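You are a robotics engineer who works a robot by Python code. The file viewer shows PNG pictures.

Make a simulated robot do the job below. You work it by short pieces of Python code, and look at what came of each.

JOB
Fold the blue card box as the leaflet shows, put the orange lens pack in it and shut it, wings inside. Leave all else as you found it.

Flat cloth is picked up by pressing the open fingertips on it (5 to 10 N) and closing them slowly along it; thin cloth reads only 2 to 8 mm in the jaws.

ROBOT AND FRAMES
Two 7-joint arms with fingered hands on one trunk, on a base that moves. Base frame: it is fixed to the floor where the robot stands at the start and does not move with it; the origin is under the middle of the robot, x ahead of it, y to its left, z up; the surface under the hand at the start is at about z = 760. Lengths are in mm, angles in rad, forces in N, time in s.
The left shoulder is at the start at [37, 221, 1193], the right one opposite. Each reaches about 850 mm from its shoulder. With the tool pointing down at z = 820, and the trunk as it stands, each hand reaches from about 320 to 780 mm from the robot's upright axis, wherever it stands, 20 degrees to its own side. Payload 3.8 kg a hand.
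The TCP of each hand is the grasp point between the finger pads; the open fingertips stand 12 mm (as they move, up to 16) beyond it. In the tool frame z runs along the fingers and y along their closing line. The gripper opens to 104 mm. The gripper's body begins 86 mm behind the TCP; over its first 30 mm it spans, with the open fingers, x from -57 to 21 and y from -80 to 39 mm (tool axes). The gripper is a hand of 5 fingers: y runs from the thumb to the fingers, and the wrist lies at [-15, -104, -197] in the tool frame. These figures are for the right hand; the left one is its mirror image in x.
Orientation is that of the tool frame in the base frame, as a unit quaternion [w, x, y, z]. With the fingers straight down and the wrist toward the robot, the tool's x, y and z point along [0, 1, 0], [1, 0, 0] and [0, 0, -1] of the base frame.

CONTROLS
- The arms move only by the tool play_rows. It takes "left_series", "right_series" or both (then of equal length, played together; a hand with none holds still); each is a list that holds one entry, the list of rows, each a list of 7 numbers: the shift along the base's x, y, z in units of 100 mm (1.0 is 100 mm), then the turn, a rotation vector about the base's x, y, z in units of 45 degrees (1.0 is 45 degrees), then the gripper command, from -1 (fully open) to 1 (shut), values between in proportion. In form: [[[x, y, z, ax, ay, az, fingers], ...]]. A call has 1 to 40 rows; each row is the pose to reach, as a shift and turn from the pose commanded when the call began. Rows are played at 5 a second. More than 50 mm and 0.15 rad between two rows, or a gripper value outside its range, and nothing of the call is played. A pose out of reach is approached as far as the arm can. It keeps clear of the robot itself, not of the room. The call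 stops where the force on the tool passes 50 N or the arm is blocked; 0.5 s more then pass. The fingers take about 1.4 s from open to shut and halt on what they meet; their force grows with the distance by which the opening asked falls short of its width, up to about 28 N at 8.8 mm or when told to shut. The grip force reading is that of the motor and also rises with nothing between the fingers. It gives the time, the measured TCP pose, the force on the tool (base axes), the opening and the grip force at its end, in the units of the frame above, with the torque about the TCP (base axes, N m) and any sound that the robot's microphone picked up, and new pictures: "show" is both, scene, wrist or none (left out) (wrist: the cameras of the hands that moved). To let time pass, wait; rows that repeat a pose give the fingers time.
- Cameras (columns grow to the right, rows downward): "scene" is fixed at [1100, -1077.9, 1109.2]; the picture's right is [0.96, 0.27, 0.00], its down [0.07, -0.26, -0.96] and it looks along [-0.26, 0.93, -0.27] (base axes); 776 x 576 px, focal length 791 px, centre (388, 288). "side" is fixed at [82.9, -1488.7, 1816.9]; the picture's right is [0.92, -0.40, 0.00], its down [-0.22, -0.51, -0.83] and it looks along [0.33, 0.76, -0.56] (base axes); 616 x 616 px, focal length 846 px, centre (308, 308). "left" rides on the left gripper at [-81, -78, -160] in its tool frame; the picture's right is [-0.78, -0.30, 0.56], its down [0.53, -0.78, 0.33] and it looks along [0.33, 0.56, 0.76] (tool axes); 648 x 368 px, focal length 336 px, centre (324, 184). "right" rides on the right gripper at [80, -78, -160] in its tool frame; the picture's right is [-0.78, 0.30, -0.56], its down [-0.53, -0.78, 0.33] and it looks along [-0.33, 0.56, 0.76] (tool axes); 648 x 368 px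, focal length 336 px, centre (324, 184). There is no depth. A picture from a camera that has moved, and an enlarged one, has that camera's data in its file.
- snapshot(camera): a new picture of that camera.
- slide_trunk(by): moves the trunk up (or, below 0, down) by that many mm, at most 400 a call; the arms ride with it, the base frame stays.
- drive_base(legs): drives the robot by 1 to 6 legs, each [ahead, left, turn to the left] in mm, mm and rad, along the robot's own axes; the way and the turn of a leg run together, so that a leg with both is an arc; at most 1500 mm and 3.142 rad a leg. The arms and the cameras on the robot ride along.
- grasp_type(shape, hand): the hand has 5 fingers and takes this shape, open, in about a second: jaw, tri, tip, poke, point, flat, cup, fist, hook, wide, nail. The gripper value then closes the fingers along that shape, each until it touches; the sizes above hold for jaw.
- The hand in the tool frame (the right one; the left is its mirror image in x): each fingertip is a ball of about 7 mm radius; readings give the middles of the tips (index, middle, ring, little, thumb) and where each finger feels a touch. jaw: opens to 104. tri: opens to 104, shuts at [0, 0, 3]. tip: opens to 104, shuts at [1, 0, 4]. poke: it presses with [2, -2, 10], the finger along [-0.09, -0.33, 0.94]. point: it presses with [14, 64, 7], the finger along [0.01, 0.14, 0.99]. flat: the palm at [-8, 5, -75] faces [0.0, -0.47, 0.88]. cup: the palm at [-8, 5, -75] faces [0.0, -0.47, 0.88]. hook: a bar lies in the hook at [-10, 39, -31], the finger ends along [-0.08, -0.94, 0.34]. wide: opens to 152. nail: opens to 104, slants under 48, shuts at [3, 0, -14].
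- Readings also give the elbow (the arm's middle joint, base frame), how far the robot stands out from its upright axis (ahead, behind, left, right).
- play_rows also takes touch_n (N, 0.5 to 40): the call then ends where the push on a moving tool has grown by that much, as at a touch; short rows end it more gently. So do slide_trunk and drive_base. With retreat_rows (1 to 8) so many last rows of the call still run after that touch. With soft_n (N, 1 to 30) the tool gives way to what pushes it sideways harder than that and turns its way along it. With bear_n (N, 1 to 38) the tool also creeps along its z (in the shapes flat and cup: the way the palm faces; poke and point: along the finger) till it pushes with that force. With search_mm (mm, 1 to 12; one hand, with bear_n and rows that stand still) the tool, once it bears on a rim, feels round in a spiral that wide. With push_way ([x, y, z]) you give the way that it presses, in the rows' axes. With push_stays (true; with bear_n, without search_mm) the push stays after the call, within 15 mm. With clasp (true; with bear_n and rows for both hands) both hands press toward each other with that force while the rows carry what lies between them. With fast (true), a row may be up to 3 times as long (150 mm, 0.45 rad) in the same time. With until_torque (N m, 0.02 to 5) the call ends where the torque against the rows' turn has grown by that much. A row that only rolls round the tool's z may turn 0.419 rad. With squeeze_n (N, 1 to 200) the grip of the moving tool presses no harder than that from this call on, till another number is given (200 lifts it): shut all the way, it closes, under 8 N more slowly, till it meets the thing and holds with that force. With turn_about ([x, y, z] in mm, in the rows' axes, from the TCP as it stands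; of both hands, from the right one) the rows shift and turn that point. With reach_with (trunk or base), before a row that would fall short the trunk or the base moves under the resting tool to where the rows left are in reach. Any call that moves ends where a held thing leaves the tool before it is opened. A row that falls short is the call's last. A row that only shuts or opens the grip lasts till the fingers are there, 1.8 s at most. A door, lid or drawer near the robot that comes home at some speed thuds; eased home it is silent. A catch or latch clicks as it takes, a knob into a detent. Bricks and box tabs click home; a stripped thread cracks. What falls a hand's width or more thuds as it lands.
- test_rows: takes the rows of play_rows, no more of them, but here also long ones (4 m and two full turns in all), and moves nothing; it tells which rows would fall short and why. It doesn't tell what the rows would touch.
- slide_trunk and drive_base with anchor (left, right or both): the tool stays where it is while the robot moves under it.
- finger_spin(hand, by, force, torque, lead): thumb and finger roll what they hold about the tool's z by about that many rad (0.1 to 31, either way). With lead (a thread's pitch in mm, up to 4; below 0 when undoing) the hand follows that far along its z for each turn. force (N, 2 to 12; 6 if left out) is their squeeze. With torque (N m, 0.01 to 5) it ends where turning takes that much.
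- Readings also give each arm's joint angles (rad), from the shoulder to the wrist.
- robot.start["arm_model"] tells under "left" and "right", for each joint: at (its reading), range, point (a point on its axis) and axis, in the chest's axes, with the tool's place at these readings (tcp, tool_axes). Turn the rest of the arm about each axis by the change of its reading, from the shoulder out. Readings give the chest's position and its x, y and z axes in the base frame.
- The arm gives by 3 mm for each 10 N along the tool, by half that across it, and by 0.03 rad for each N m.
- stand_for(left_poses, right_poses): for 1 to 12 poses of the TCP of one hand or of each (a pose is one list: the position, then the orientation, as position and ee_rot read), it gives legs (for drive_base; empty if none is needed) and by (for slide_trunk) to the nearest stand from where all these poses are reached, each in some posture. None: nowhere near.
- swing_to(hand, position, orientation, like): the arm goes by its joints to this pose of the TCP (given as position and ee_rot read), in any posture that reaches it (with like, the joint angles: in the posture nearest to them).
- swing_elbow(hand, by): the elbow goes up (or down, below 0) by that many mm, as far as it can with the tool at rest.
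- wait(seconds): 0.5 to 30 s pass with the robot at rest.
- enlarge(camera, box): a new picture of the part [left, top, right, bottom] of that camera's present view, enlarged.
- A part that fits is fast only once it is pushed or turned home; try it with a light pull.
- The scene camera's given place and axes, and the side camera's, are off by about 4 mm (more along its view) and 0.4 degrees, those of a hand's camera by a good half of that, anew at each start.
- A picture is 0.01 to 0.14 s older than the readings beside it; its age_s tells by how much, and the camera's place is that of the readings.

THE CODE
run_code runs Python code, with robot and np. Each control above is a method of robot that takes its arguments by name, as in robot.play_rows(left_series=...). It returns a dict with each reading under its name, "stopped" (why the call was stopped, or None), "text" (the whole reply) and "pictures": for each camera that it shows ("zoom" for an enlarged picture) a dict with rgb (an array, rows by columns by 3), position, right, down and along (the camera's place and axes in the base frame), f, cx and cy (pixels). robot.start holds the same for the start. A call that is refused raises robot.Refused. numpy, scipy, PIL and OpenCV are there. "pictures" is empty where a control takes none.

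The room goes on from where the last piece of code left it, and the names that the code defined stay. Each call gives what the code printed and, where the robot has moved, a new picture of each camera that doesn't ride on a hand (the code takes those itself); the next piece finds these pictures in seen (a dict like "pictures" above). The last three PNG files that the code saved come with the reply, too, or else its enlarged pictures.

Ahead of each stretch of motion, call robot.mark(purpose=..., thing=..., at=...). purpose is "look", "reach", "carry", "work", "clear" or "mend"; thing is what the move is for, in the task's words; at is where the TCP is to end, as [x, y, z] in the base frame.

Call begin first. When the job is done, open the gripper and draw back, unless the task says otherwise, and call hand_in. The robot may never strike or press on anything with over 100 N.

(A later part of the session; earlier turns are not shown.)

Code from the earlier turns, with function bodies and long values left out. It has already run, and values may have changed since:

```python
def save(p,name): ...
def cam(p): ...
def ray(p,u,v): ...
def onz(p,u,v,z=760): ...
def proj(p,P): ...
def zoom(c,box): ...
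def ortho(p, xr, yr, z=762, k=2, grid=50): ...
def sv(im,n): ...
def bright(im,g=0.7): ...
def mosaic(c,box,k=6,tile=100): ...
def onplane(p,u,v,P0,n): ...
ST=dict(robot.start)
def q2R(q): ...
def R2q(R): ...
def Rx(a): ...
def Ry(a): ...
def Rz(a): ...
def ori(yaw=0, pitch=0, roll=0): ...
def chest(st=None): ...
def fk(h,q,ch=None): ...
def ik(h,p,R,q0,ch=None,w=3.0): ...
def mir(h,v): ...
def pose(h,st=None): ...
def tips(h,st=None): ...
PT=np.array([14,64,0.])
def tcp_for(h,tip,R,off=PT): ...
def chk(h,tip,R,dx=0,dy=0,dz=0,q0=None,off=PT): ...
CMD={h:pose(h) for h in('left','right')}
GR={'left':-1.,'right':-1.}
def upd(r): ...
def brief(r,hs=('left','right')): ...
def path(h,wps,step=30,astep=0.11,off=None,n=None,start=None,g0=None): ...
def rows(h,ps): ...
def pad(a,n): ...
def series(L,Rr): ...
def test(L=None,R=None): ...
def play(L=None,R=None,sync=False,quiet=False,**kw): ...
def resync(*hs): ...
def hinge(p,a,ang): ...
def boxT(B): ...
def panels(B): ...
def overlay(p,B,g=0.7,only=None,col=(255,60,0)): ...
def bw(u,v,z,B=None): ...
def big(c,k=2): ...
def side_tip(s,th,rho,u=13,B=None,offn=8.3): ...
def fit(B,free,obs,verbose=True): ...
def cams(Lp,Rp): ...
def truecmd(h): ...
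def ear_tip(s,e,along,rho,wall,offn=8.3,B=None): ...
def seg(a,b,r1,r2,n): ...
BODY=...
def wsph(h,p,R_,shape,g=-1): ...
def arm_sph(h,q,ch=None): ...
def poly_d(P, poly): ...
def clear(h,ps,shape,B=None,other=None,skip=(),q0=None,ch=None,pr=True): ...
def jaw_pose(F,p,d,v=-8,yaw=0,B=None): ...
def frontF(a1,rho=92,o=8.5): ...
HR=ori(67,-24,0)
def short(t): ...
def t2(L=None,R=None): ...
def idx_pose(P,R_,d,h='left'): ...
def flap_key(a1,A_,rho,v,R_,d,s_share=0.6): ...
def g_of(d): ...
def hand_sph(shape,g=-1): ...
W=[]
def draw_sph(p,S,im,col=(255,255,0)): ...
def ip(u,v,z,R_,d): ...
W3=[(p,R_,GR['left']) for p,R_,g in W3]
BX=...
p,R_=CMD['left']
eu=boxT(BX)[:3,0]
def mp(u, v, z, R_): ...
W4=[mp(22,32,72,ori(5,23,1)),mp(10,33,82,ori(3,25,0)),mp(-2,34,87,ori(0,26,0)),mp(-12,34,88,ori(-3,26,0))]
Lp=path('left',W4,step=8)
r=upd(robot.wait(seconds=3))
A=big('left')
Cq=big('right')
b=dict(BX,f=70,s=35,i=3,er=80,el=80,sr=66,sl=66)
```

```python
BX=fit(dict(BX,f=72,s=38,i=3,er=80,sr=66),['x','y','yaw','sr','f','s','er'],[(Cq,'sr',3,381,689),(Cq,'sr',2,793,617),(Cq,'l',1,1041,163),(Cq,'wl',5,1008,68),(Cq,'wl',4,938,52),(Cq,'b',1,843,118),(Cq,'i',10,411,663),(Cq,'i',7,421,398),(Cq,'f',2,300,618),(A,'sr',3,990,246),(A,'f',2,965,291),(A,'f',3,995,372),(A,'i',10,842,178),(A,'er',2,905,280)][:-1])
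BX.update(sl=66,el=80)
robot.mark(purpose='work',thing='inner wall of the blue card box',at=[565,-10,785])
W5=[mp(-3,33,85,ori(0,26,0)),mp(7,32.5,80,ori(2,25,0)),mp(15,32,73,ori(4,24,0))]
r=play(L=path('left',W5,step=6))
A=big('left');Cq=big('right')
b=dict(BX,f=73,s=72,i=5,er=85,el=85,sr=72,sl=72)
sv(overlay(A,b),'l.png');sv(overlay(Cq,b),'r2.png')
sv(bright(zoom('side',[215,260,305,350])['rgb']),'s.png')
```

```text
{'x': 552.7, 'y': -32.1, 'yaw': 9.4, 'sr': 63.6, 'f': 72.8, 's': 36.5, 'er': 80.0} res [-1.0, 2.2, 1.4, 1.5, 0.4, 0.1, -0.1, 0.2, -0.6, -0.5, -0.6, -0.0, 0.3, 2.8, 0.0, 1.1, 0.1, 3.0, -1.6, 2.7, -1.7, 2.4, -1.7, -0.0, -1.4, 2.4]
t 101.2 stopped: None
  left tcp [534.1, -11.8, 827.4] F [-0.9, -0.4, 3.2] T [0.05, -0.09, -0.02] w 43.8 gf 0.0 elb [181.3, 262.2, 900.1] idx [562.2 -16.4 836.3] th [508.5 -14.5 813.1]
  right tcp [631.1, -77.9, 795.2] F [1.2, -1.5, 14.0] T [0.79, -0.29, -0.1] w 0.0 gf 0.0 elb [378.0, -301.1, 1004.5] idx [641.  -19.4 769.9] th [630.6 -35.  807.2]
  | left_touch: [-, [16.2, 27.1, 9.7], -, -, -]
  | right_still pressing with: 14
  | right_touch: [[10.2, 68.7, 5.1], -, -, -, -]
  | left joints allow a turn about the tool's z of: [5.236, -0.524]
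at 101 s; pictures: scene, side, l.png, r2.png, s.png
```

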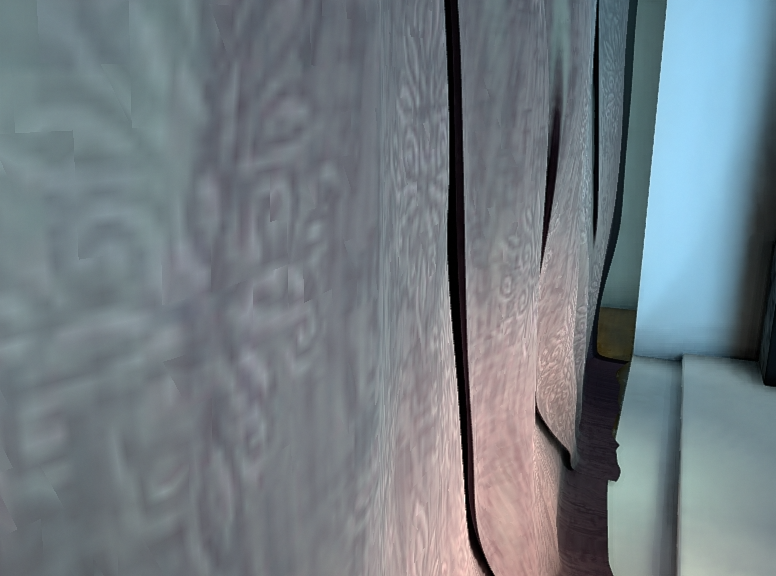

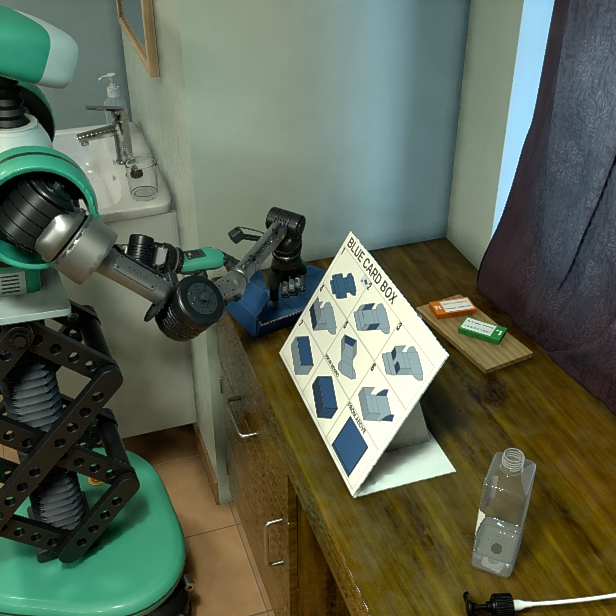

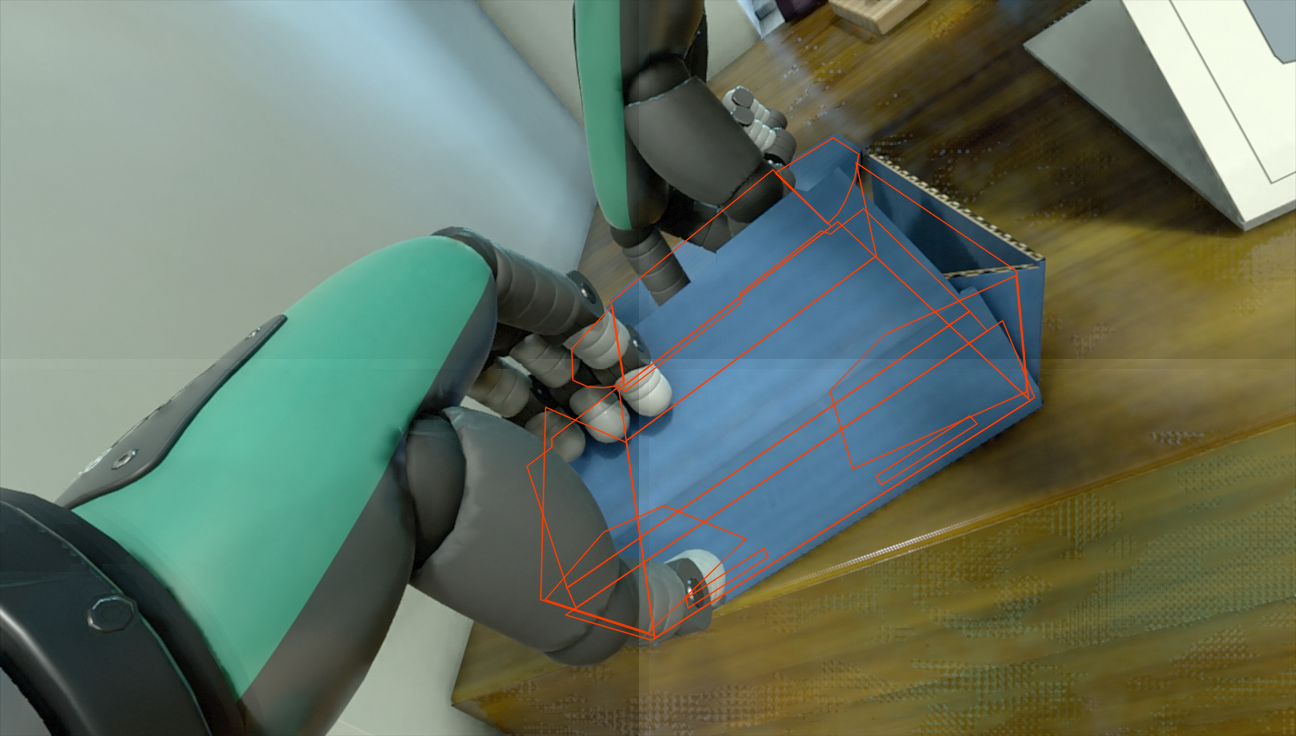

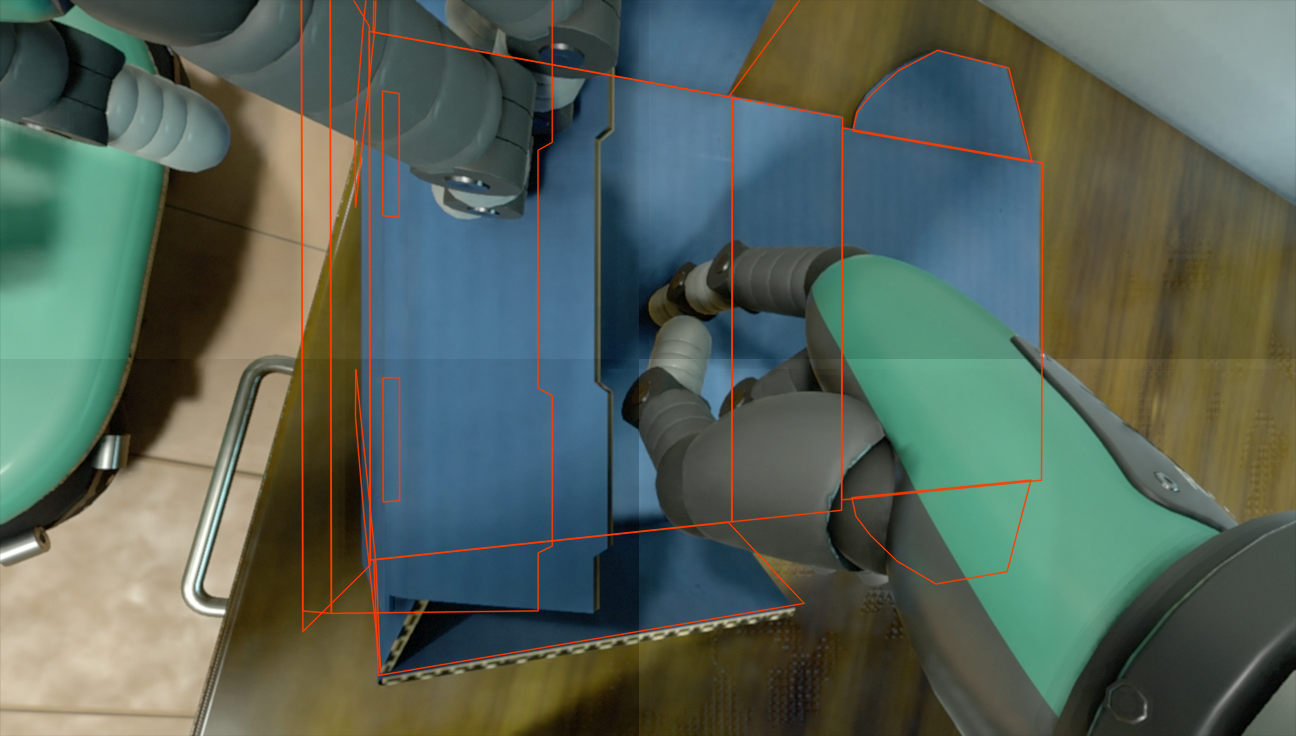

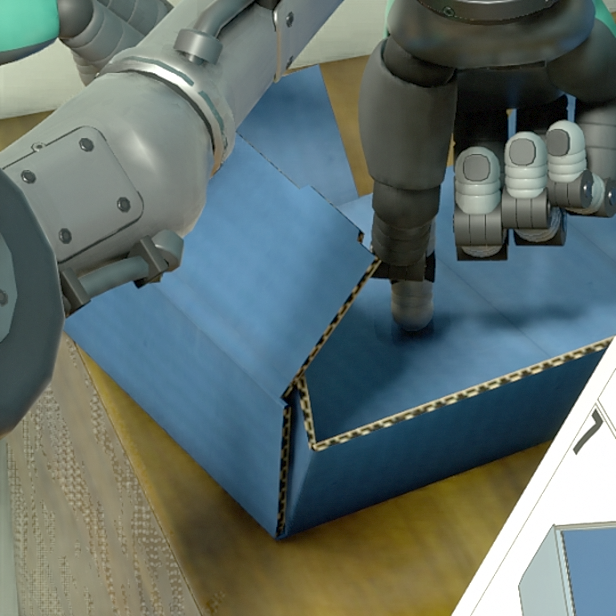

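```python
Ti=np.linalg.inv(boxT(BX))
def btips(h): return (np.linalg.inv(boxT(BX))@np.c_[tips(h),np.ones(5)].T).T[:,:3]
print(btips('left'))
W6=[mp(17,32,68,ori(5,23,0)),mp(18,32,63,ori(6,22,0))]
r=play(L=path('left',W6,step=4))
print(btips('left'))
A=big('left');Cq=big('right')
b=dict(BX,f=92,s=62,i=5,er=105,el=105,sr=75,sl=75)
sv(overlay(A,b),'l.png');sv(overlay(Cq,b),'r2.png')
sv(bright(zoom('side',[215,260,305,350])['rgb']),'s.png')
```

```text
[[ 11.9  14.   74.3]
 [ 14.2  32.4  75.1]
 [ 14.1  47.6  77.8]
 [ 13.1  63.6  88.8]
 [-40.7  24.6  51.1]]
t 102.5 stopped: None
  left tcp [537.3, -12.3, 820.8] F [-0.9, -1.1, 5.5] T [0.11, -0.22, -0.01] w 43.5 gf 0.0 elb [183.3, 252.5, 902.7] idx [565.8 -15.7 828.8] th [511.4 -16.  807.3]
  right tcp [631.3, -77.6, 795.1] F [2.2, -0.6, 14.4] T [0.82, -0.25, -0.14] w 96.1 gf 0.0 elb [378.0, -301.1, 1004.5] idx [641.2 -19.2 769.6] th [630.8 -34.6 807. ]
  | left_touch: [-, [12.3, 28.3, 12.8], -, -, -]
  | right_still pressing with: 14
  | right_touch: [[10.5, 68.7, 5.0], -, -, -, -]
  | left joints allow a turn about the tool's z of: [5.236, -0.524]
[[ 15.6  14.   66.8]
 [ 18.   31.1  66. ]
 [ 16.5  47.7  70.4]
 [ 15.3  63.6  81.5]
 [-38.1  22.6  45.3]]
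at 102 s; pictures: scene, side, l.png, r2.png, s.png
```

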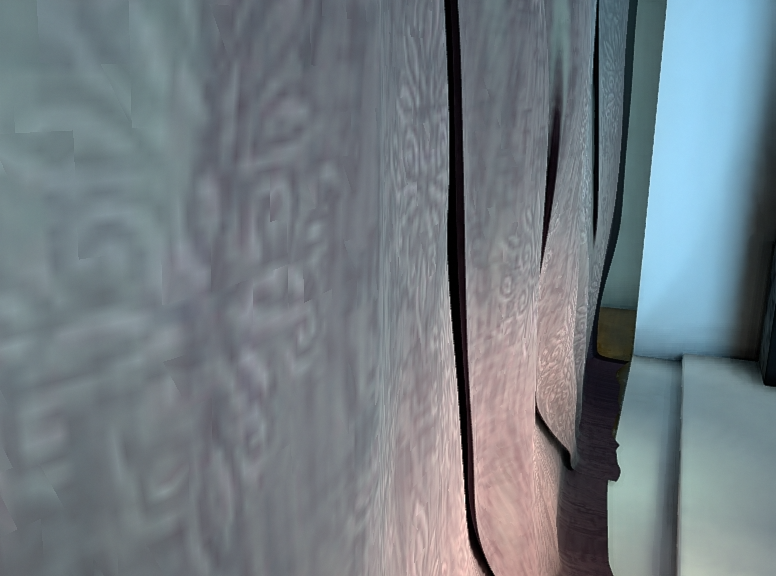

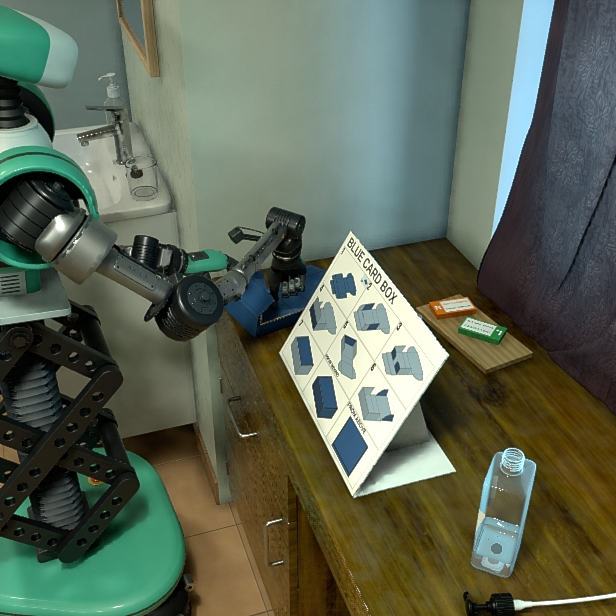

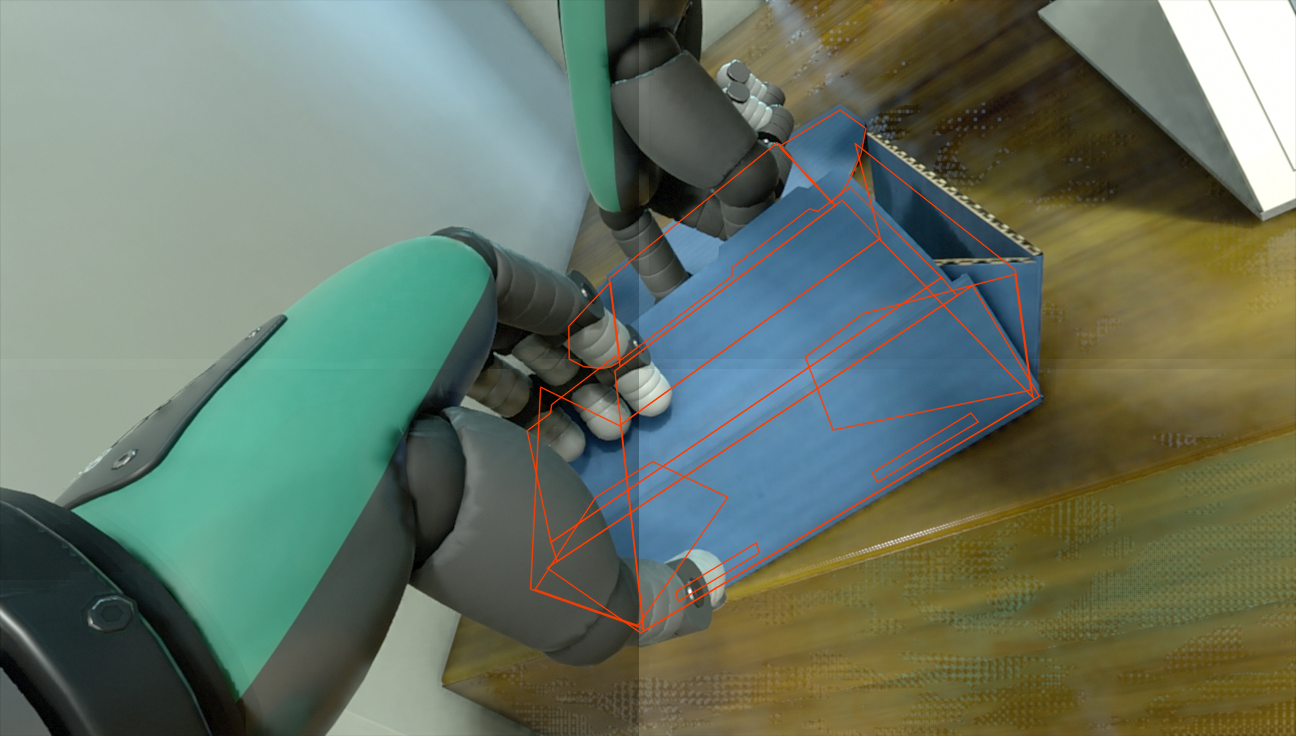

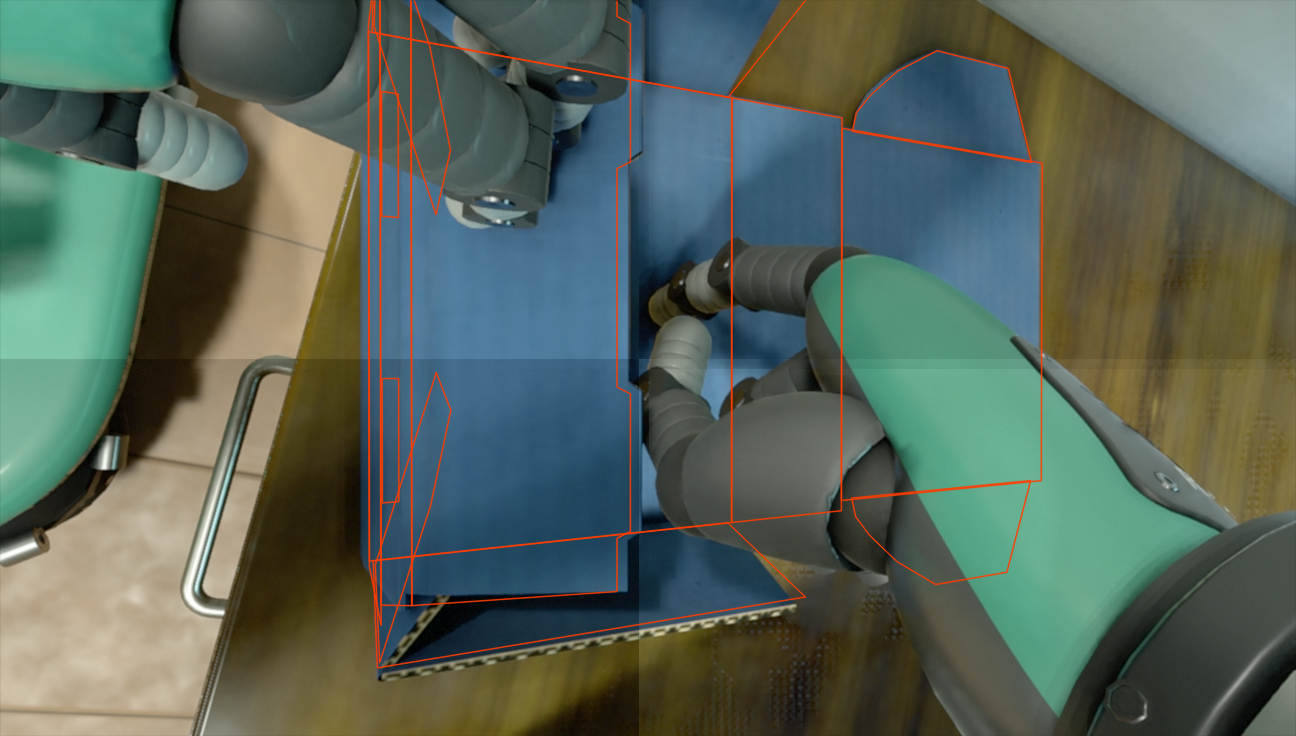

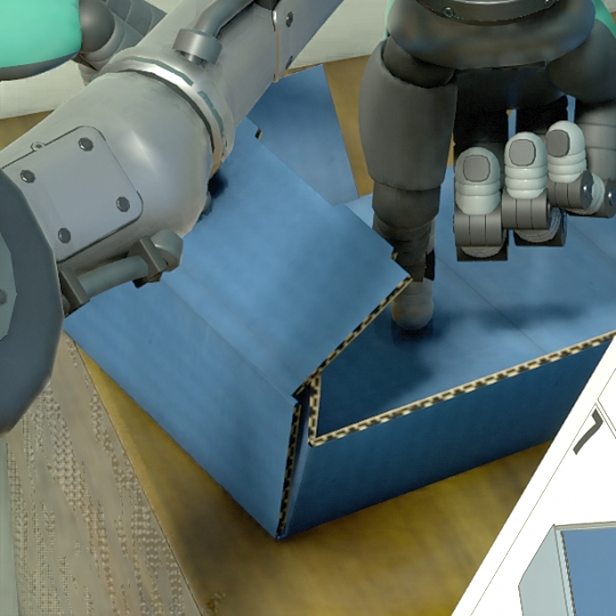

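```python
BX=fit(dict(BX,f=96,s=50,i=6,er=115,sr=70),['x','y','yaw','sr','f','s','er'],[(Cq,'sr',3,381,678),(Cq,'sr',2,797,606),(Cq,'l',1,1041,163),(Cq,'wl',5,1008,68),(Cq,'wl',4,938,52),(Cq,'b',1,843,118),(Cq,'i',10,627,592),(Cq,'i',7,641,388),(A,'sr',3,1041,257),(A,'f',2,965,275),(A,'f',3,1042,400),(A,'i',10,844,170)])
BX.update(er=115,el=115,sl=70)
BODY[0]=(82,-82,-165,24);BODY[1]=(88,-92,-178,22)
def hand_sph(shape,g=-1):
    S=list(BODY)
    if shape=='point':
        S+=seg((8,28,-72),(12,54,-34),11,10,3)+seg((12,54,-34),(14,63,0),10,7.5,4)
        S+=seg((8,-30,-88),(14,-16,-50),15,12,3)+seg((14,-16,-50),(18,10,-29),11,10.5,3)+[(18,31,-27,9)]
        for x,dz in((-10,0),(-26,-4),(-42,-10)):
            S+=seg((x,25,-72+dz),(x,20,-24+dz),11,10,3)+seg((x,20,-24+dz),(x,-4,-32+dz),10,9,2)+[(x,-8,-58+dz/2,8)]
    else:
        d=max(15,116.8-57.7*(g+1))/2
        for x,z in((6,4),(-11,4),(-28,0),(-43,-14)):
            k=np.array((x,26,-74+min(z,0)*0.5));t=np.array((x,d,z));m=np.array((x,0.45*d+31,z-33))
            S+=seg(k,m,11,10,3)+seg(m,t,10,7.5,4)
        S+=seg((5,-35,-95),(0,-max(d-4,0.4*d+22),-52),16,13,3)+seg((0,-max(d-4,0.4*d+22),-52),(0,-d,2),12,8.5,5)
    return np.array(S,float)
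OL=np.r_[wsph('left',*pose('left'),'jaw',GR['left']),arm_sph('left',np.array(ST['left_joint angles']))]
for ya,pi,ro in[(10,0,35),(20,0,25),(25,-10,20),(30,-15,15),(20,-10,30),(35,-20,5)]:
    Rt=ori(ya,pi,ro); print((ya,pi,ro),end=' ')
    o=clear('right',[(tcp_for('right',bw(30,v,32),Rt),Rt,-1) for v in(-106,-86)],'point',[BX,dict(BX,sr=89,er=92)],OL,skip=('base','f'))
```

```text
{'x': 552.6, 'y': -32.1, 'yaw': 9.4, 'sr': 68.9, 'f': 96.3, 's': 50.6, 'er': 115.0} res [-1.2, 1.7, 1.3, 1.5, 0.3, 0.1, -0.1, 0.2, -0.6, -0.6, -0.6, -0.1, 0.4, 1.1, 0.4, 1.3, -1.8, 1.5, 0.2, 1.3, -0.9, -1.1, -1.0, 1.2]
(10, 0, 35) right {'leaflet': (18, 0), 'desk': (20, 1), 'b_sr': (1, 1), 'b_er': (15, 1), 'b_s': (18, 1), 'b_i': (17, 1)} q [-0.15, 0.26, 0.03, 1.99, 0.86, -1.12, 0.02] elb [ 126.4 -295.4  912.5]
(20, 0, 25) right {'leaflet': (12, 0), 'desk': (26, 0), 'b_sr': (1, 1), 'b_er': (16, 1), 'b_s': (17, 1), 'b_i': (16, 1)} q [-0.06, 0.41, -0.07, 1.98, 0.86, -1.16, -0.03] elb [ 154.1 -334.3  923.3]
(25, -10, 20) right {'leaflet': (7, 0), 'desk': (27, 1), 'b_sr': (1, 1), 'b_er': (20, 1), 'b_s': (18, 1), 'b_i': (14, 1)} q [0.19, 0.63, -0.3, 1.9, 0.96, -1.28, 0.07] elb [ 217.8 -385.2  956.2]
(30, -15, 15) right {'leaflet': (4, 0), 'desk': (27, 1), 'b_sr': (1, 1), 'b_er': (21, 1), 'b_s': (17, 1), 'b_i': (12, 1)} q [0.37, 0.7, -0.47, 1.86, 1.0, -1.34, 0.07] elb [ 255.1 -399.2  978.5]
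(20, -10, 30) right {'leaflet': (6, 0), 'desk': (27, 1), 'b_sr': (1, 1), 'b_er': (20, 1), 'b_s': (19, 1), 'b_i': (17, 1)} q [0.12, 0.55, -0.18, 1.85, 1.06, -1.27, 0.05] elb [ 202.1 -368.9  942.9]
(35, -20, 5) right {'leaflet': (5, 0), 'desk': (27, 1), 'b_sr': (1, 1), 'b_er': (21, 1), 'b_s': (16, 1), 'b_i': (7, 1)} q [0.52, 0.7, -0.63, 1.87, 0.88, -1.46, 0.09] elb [ 284.8 -394.6  989.5]
at 102 s; pictures: none, as the robot has not moved
```

```python
resync('right'); print(truecmd('right')); CMD['right']=(CMD['right'][0],HR)
RW=ori(6,2,30)
Rp=path('right',[(bw(94,-3,24),HR),(bw(92,-10,70),ori(58,-21,2)),(bw(70,-50,98),ori(34,-10,13)),(bw(35,-100,78),ori(12,0,26)),(bw(22,-107,48),RW),(bw(22,-104,31),RW)],off=PT,step=25)
o=clear('right',Rp,'point',BX,OL,skip=('base','f')); t2(R=Rp)
```

```text
[-2.1 -0.8 -8.3]
right {'leaflet': (28, 9), 'desk': (17, 0), 'b_sr': (6, 14), 'b_er': (14, 14), 'b_s': (27, 13), 'b_i': (7, 0), 'b_b': (26, 0), 'other': (25, 14)} q [-0.21, 0.63, -0.17, 2.08, 0.78, -0.8, 0.41] elb [ 123.4 -390.   957.6]
every row is in reach
at 102 s; pictures: scene, side
```

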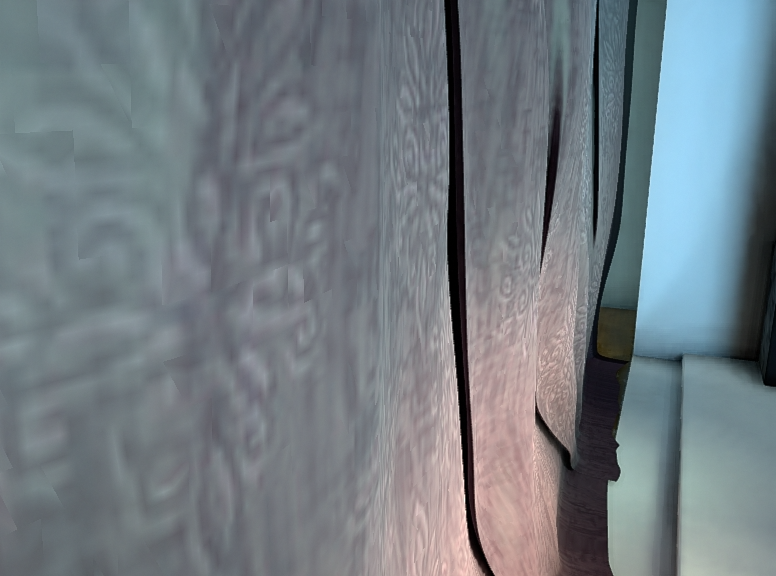

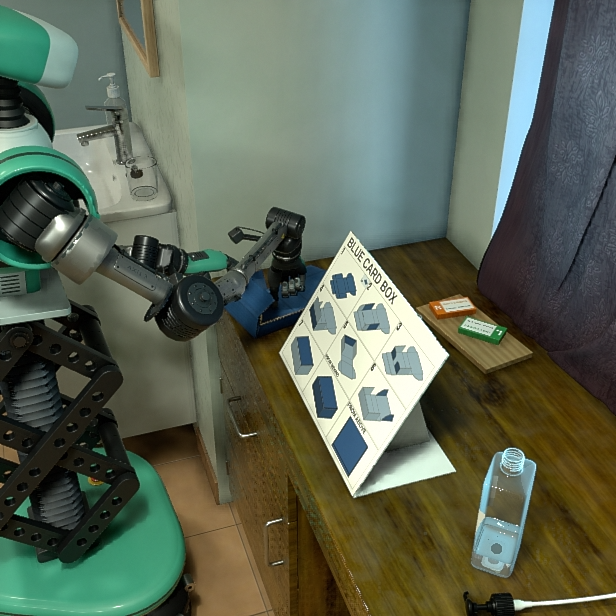

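```python
robot.mark(purpose='reach',thing='right side wall of the blue card box',at=list(map(float,Rp[-1][0])))
r=play(R=Rp)
print(btips('left'))
A=big('left');Cq=big('right')
sv(overlay(A,BX),'l.png');sv(overlay(Cq,BX),'r2.png')
sv(bright(zoom('side',[215,260,305,350])['rgb']),'s.png')
```

```text
! right off by [-4.2 -0.5  2. ]
t 106.0 stopped: None
  left tcp [538.3, -12.3, 820.8] F [-0.5, -0.4, 4.1] T [0.1, -0.12, 0.05] w 42.5 gf 0.0 elb [183.3, 252.5, 902.7] idx [566.8 -15.8 828.6] th [512.3 -16.  807.5]
  right tcp [524.6, -149.2, 786.1] F [0.1, -0.3, 0.3] T [-0.01, 0.0, -0.02] w 96.1 gf 0.0 elb [129.8, -400.4, 965.3] idx [ 586.  -131.1  793.8] th [ 555.1 -144.8  818.3]
  | left_touch: [[-10.1, 29.8, 12.1], [12.9, 28.2, 12.1], -, -, -]
  | right joints allow a turn about the tool's z of: [1.571, -3.316]
[[ 16.7  13.8  66.6]
 [ 17.9  31.8  66.2]
 [ 17.7  47.4  70.3]
 [ 16.4  63.3  81.5]
 [-37.1  22.5  45.5]]
at 106 s; pictures: scene, side, l.png, r2.png, s.png
```

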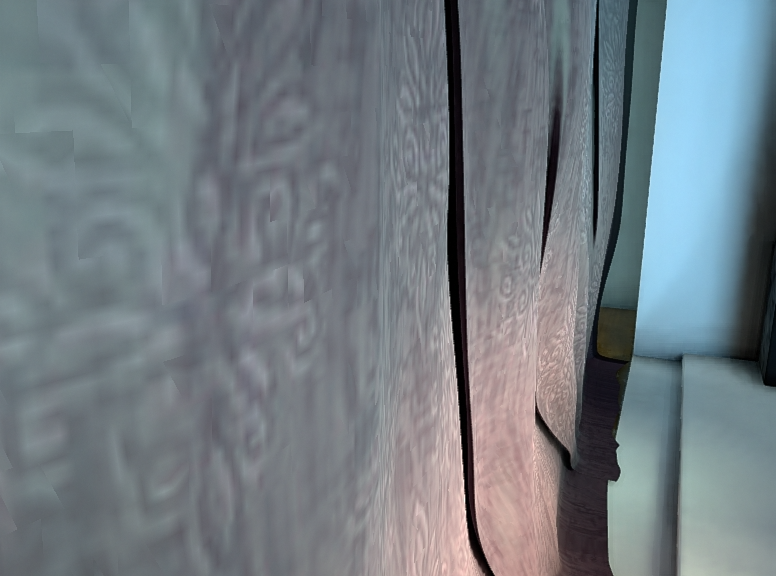

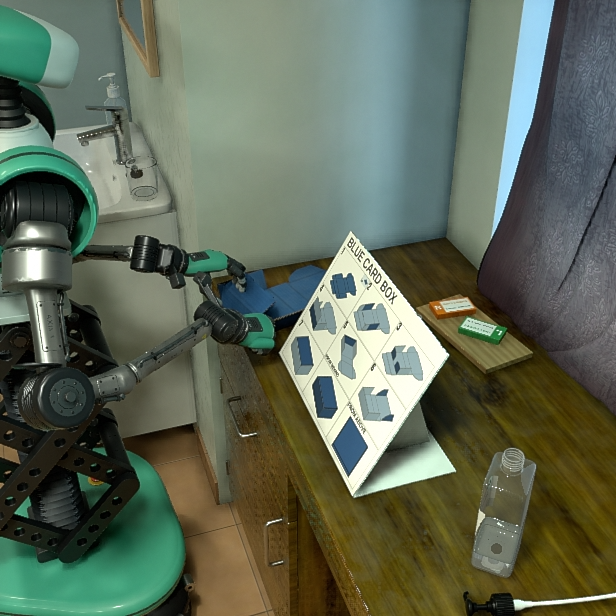

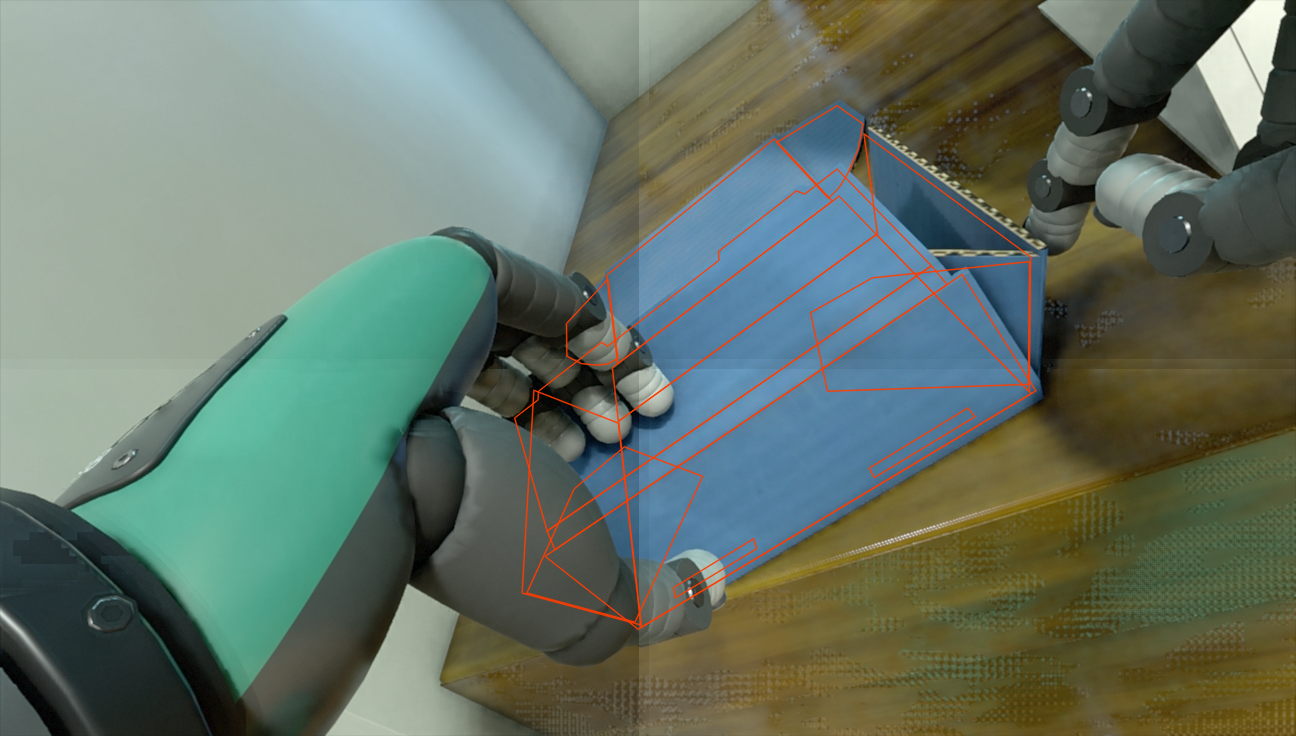

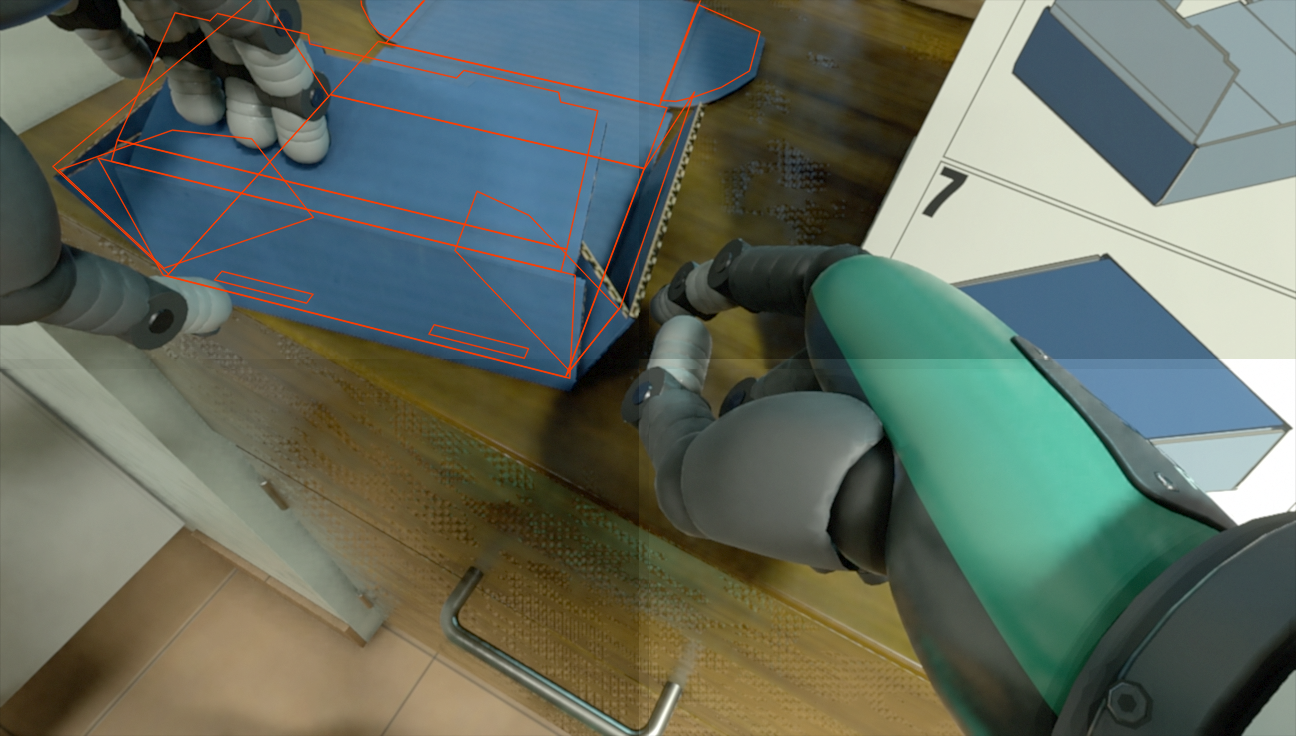

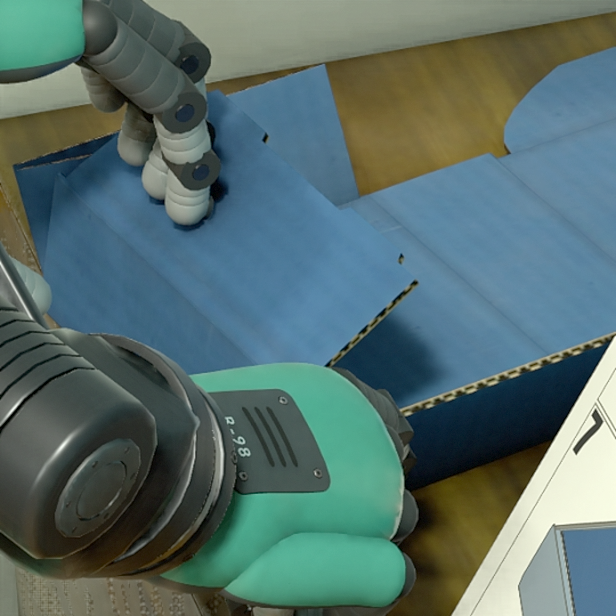

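```python
resync('right')
p,R_=CMD['right']; ev=boxT(BX)[:3,1]
print(btips('right')[0])
robot.mark(purpose='work',thing='right side wall of the blue card box',at=list(map(float,p+ev*17)))
r=play(R=[(p+ev*a+[0,0,b_],R_,-1) for a,b_ in[(5,0.5),(9,1.2),(13,2),(16,2.5)]])
print(btips('left'),btips('right')[0])
A=big('left');Cq=big('right')
b=dict(BX,sr=88,er=95,f=92,s=58)
sv(overlay(A,b),'l.png');sv(overlay(Cq,b),'r2.png')
sv(bright(zoom('side',[215,260,305,350])['rgb']),'s.png')
```

```text
[  16.8 -103.1   31.8]
  ! right off by [ 3.7 -1.1 -1.1]
t 107.3 stopped: None
  left tcp [538.7, -12.5, 816.6] F [-0.4, -0.2, 0.0] T [0.02, 0.02, -0.01] w 42.1 gf 0.0 elb [183.3, 252.5, 902.7] idx [566.3 -16.1 824. ] th [512.7 -16.2 803.4]
  right tcp [525.7, -134.5, 787.5] F [0.5, 0.1, -0.4] T [0.0, -0.04, 0.0] w 96.1 gf 0.1 elb [129.4, -390.5, 958.1] idx [ 586.7 -115.7  795.7] th [ 556.3 -130.   819.6]
  | right joints allow a turn about the tool's z of: [1.571, -3.491]
[[ 16.1  13.5  62. ]
 [ 18.3  31.6  61.8]
 [ 18.1  47.2  65.9]
 [ 16.9  63.1  77. ]
 [-36.8  22.1  41.4]] [ 20.  -88.1  33.7]
at 107 s; pictures: scene, side, l.png, r2.png, s.png
```

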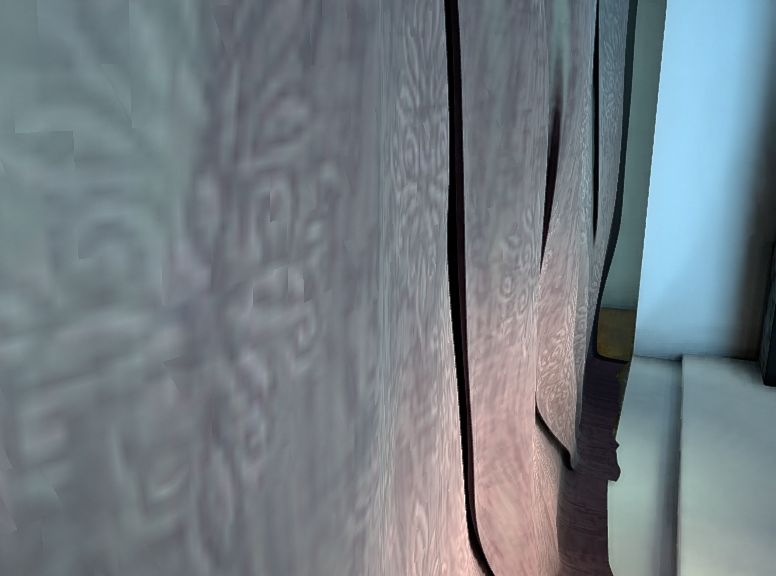

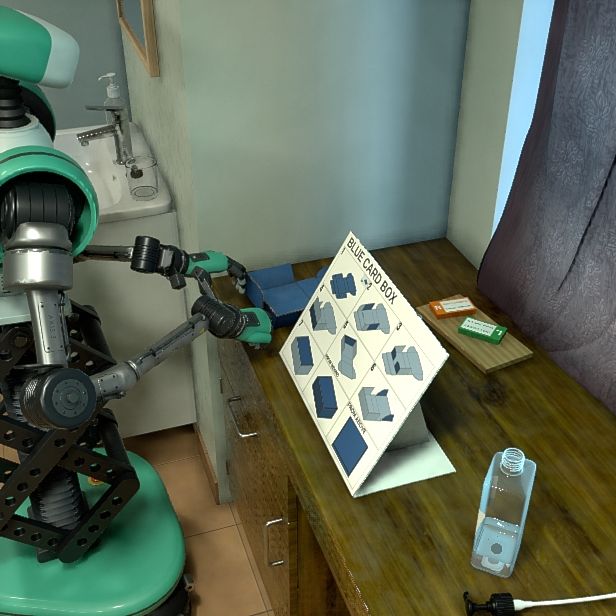

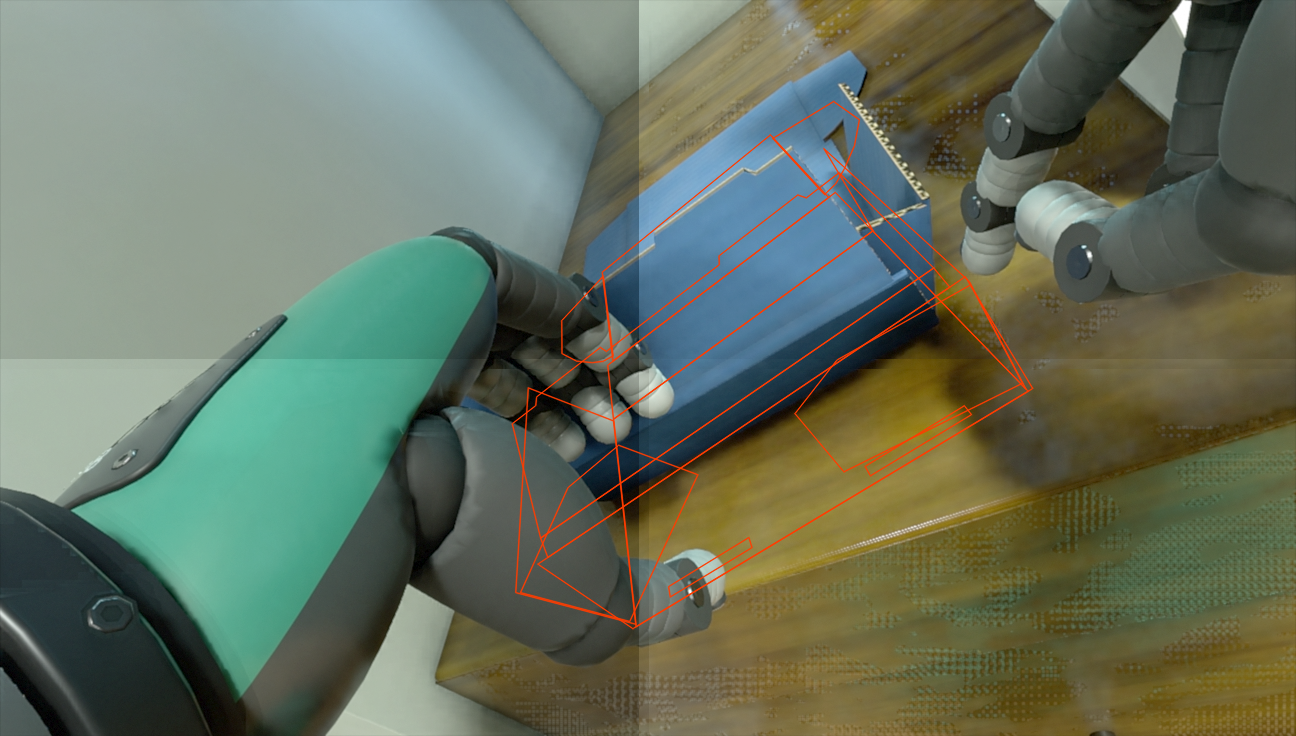

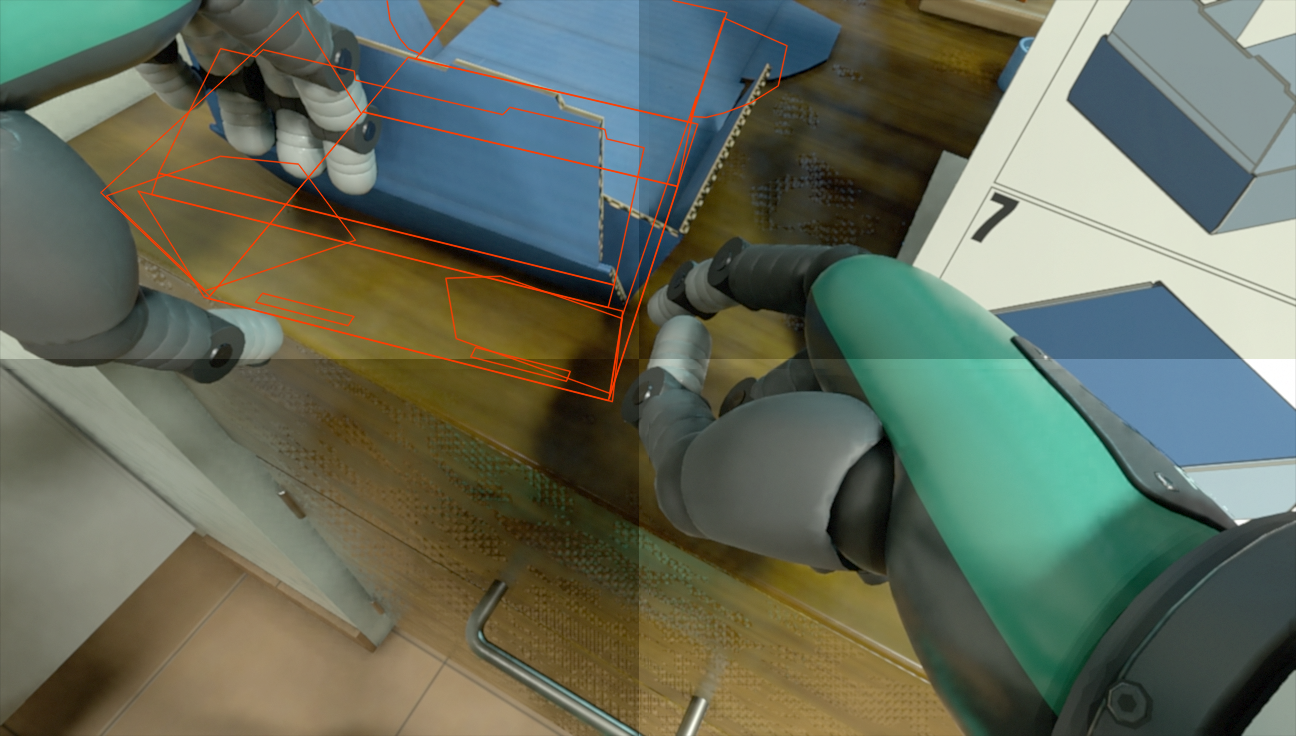

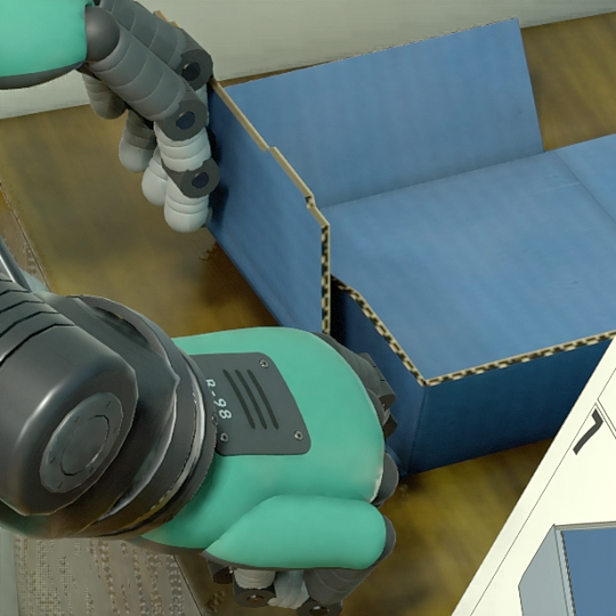

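```python
Zs=mosaic('side',[215,240,365,360],k=8,tile=77)
b=dict(BX,x=612,y=-22,f=55,s=32,i=3,er=80,el=80,sr=66,sl=66)
b=fit(b,['x','y','yaw','sr','f','s','er'],[(Cq,'sr',3,683,231),(Cq,'sr',2,769,66),(Cq,'wr',4,830,57),(Cq,'wr',5,840,26),(Cq,'i',10,602,121),(Cq,'i',7,557,96),(Cq,'f',2,609,265),(A,'sr',3,925,200),(A,'sr',2,841,86),(A,'i',10,790,149),(A,'f',2,906,270),(A,'wr',5,851,51),(A,'l',2,789,82)])
BX=b
sv(overlay(A,b),'l.png');sv(overlay(Cq,b),'r2.png');sv(overlay(Zs,b),'s.png')
```

```text
{'x': 608.9, 'y': -16.4, 'yaw': 1.2, 'sr': 67.8, 'f': 59.7, 's': 88.9, 'er': 80.0} res [-1.0, -0.2, 0.8, -2.2, -2.0, -0.6, 1.0, -2.3, 14.4, -1.5, -9.8, -9.1, -1.0, 0.8, 0.9, 1.8, 1.4, 0.7, 7.7, 6.3, 0.0, 3.1, 0.4, 2.0, 2.5, 1.1]
at 107 s; pictures: l.png, r2.png, s.png
```

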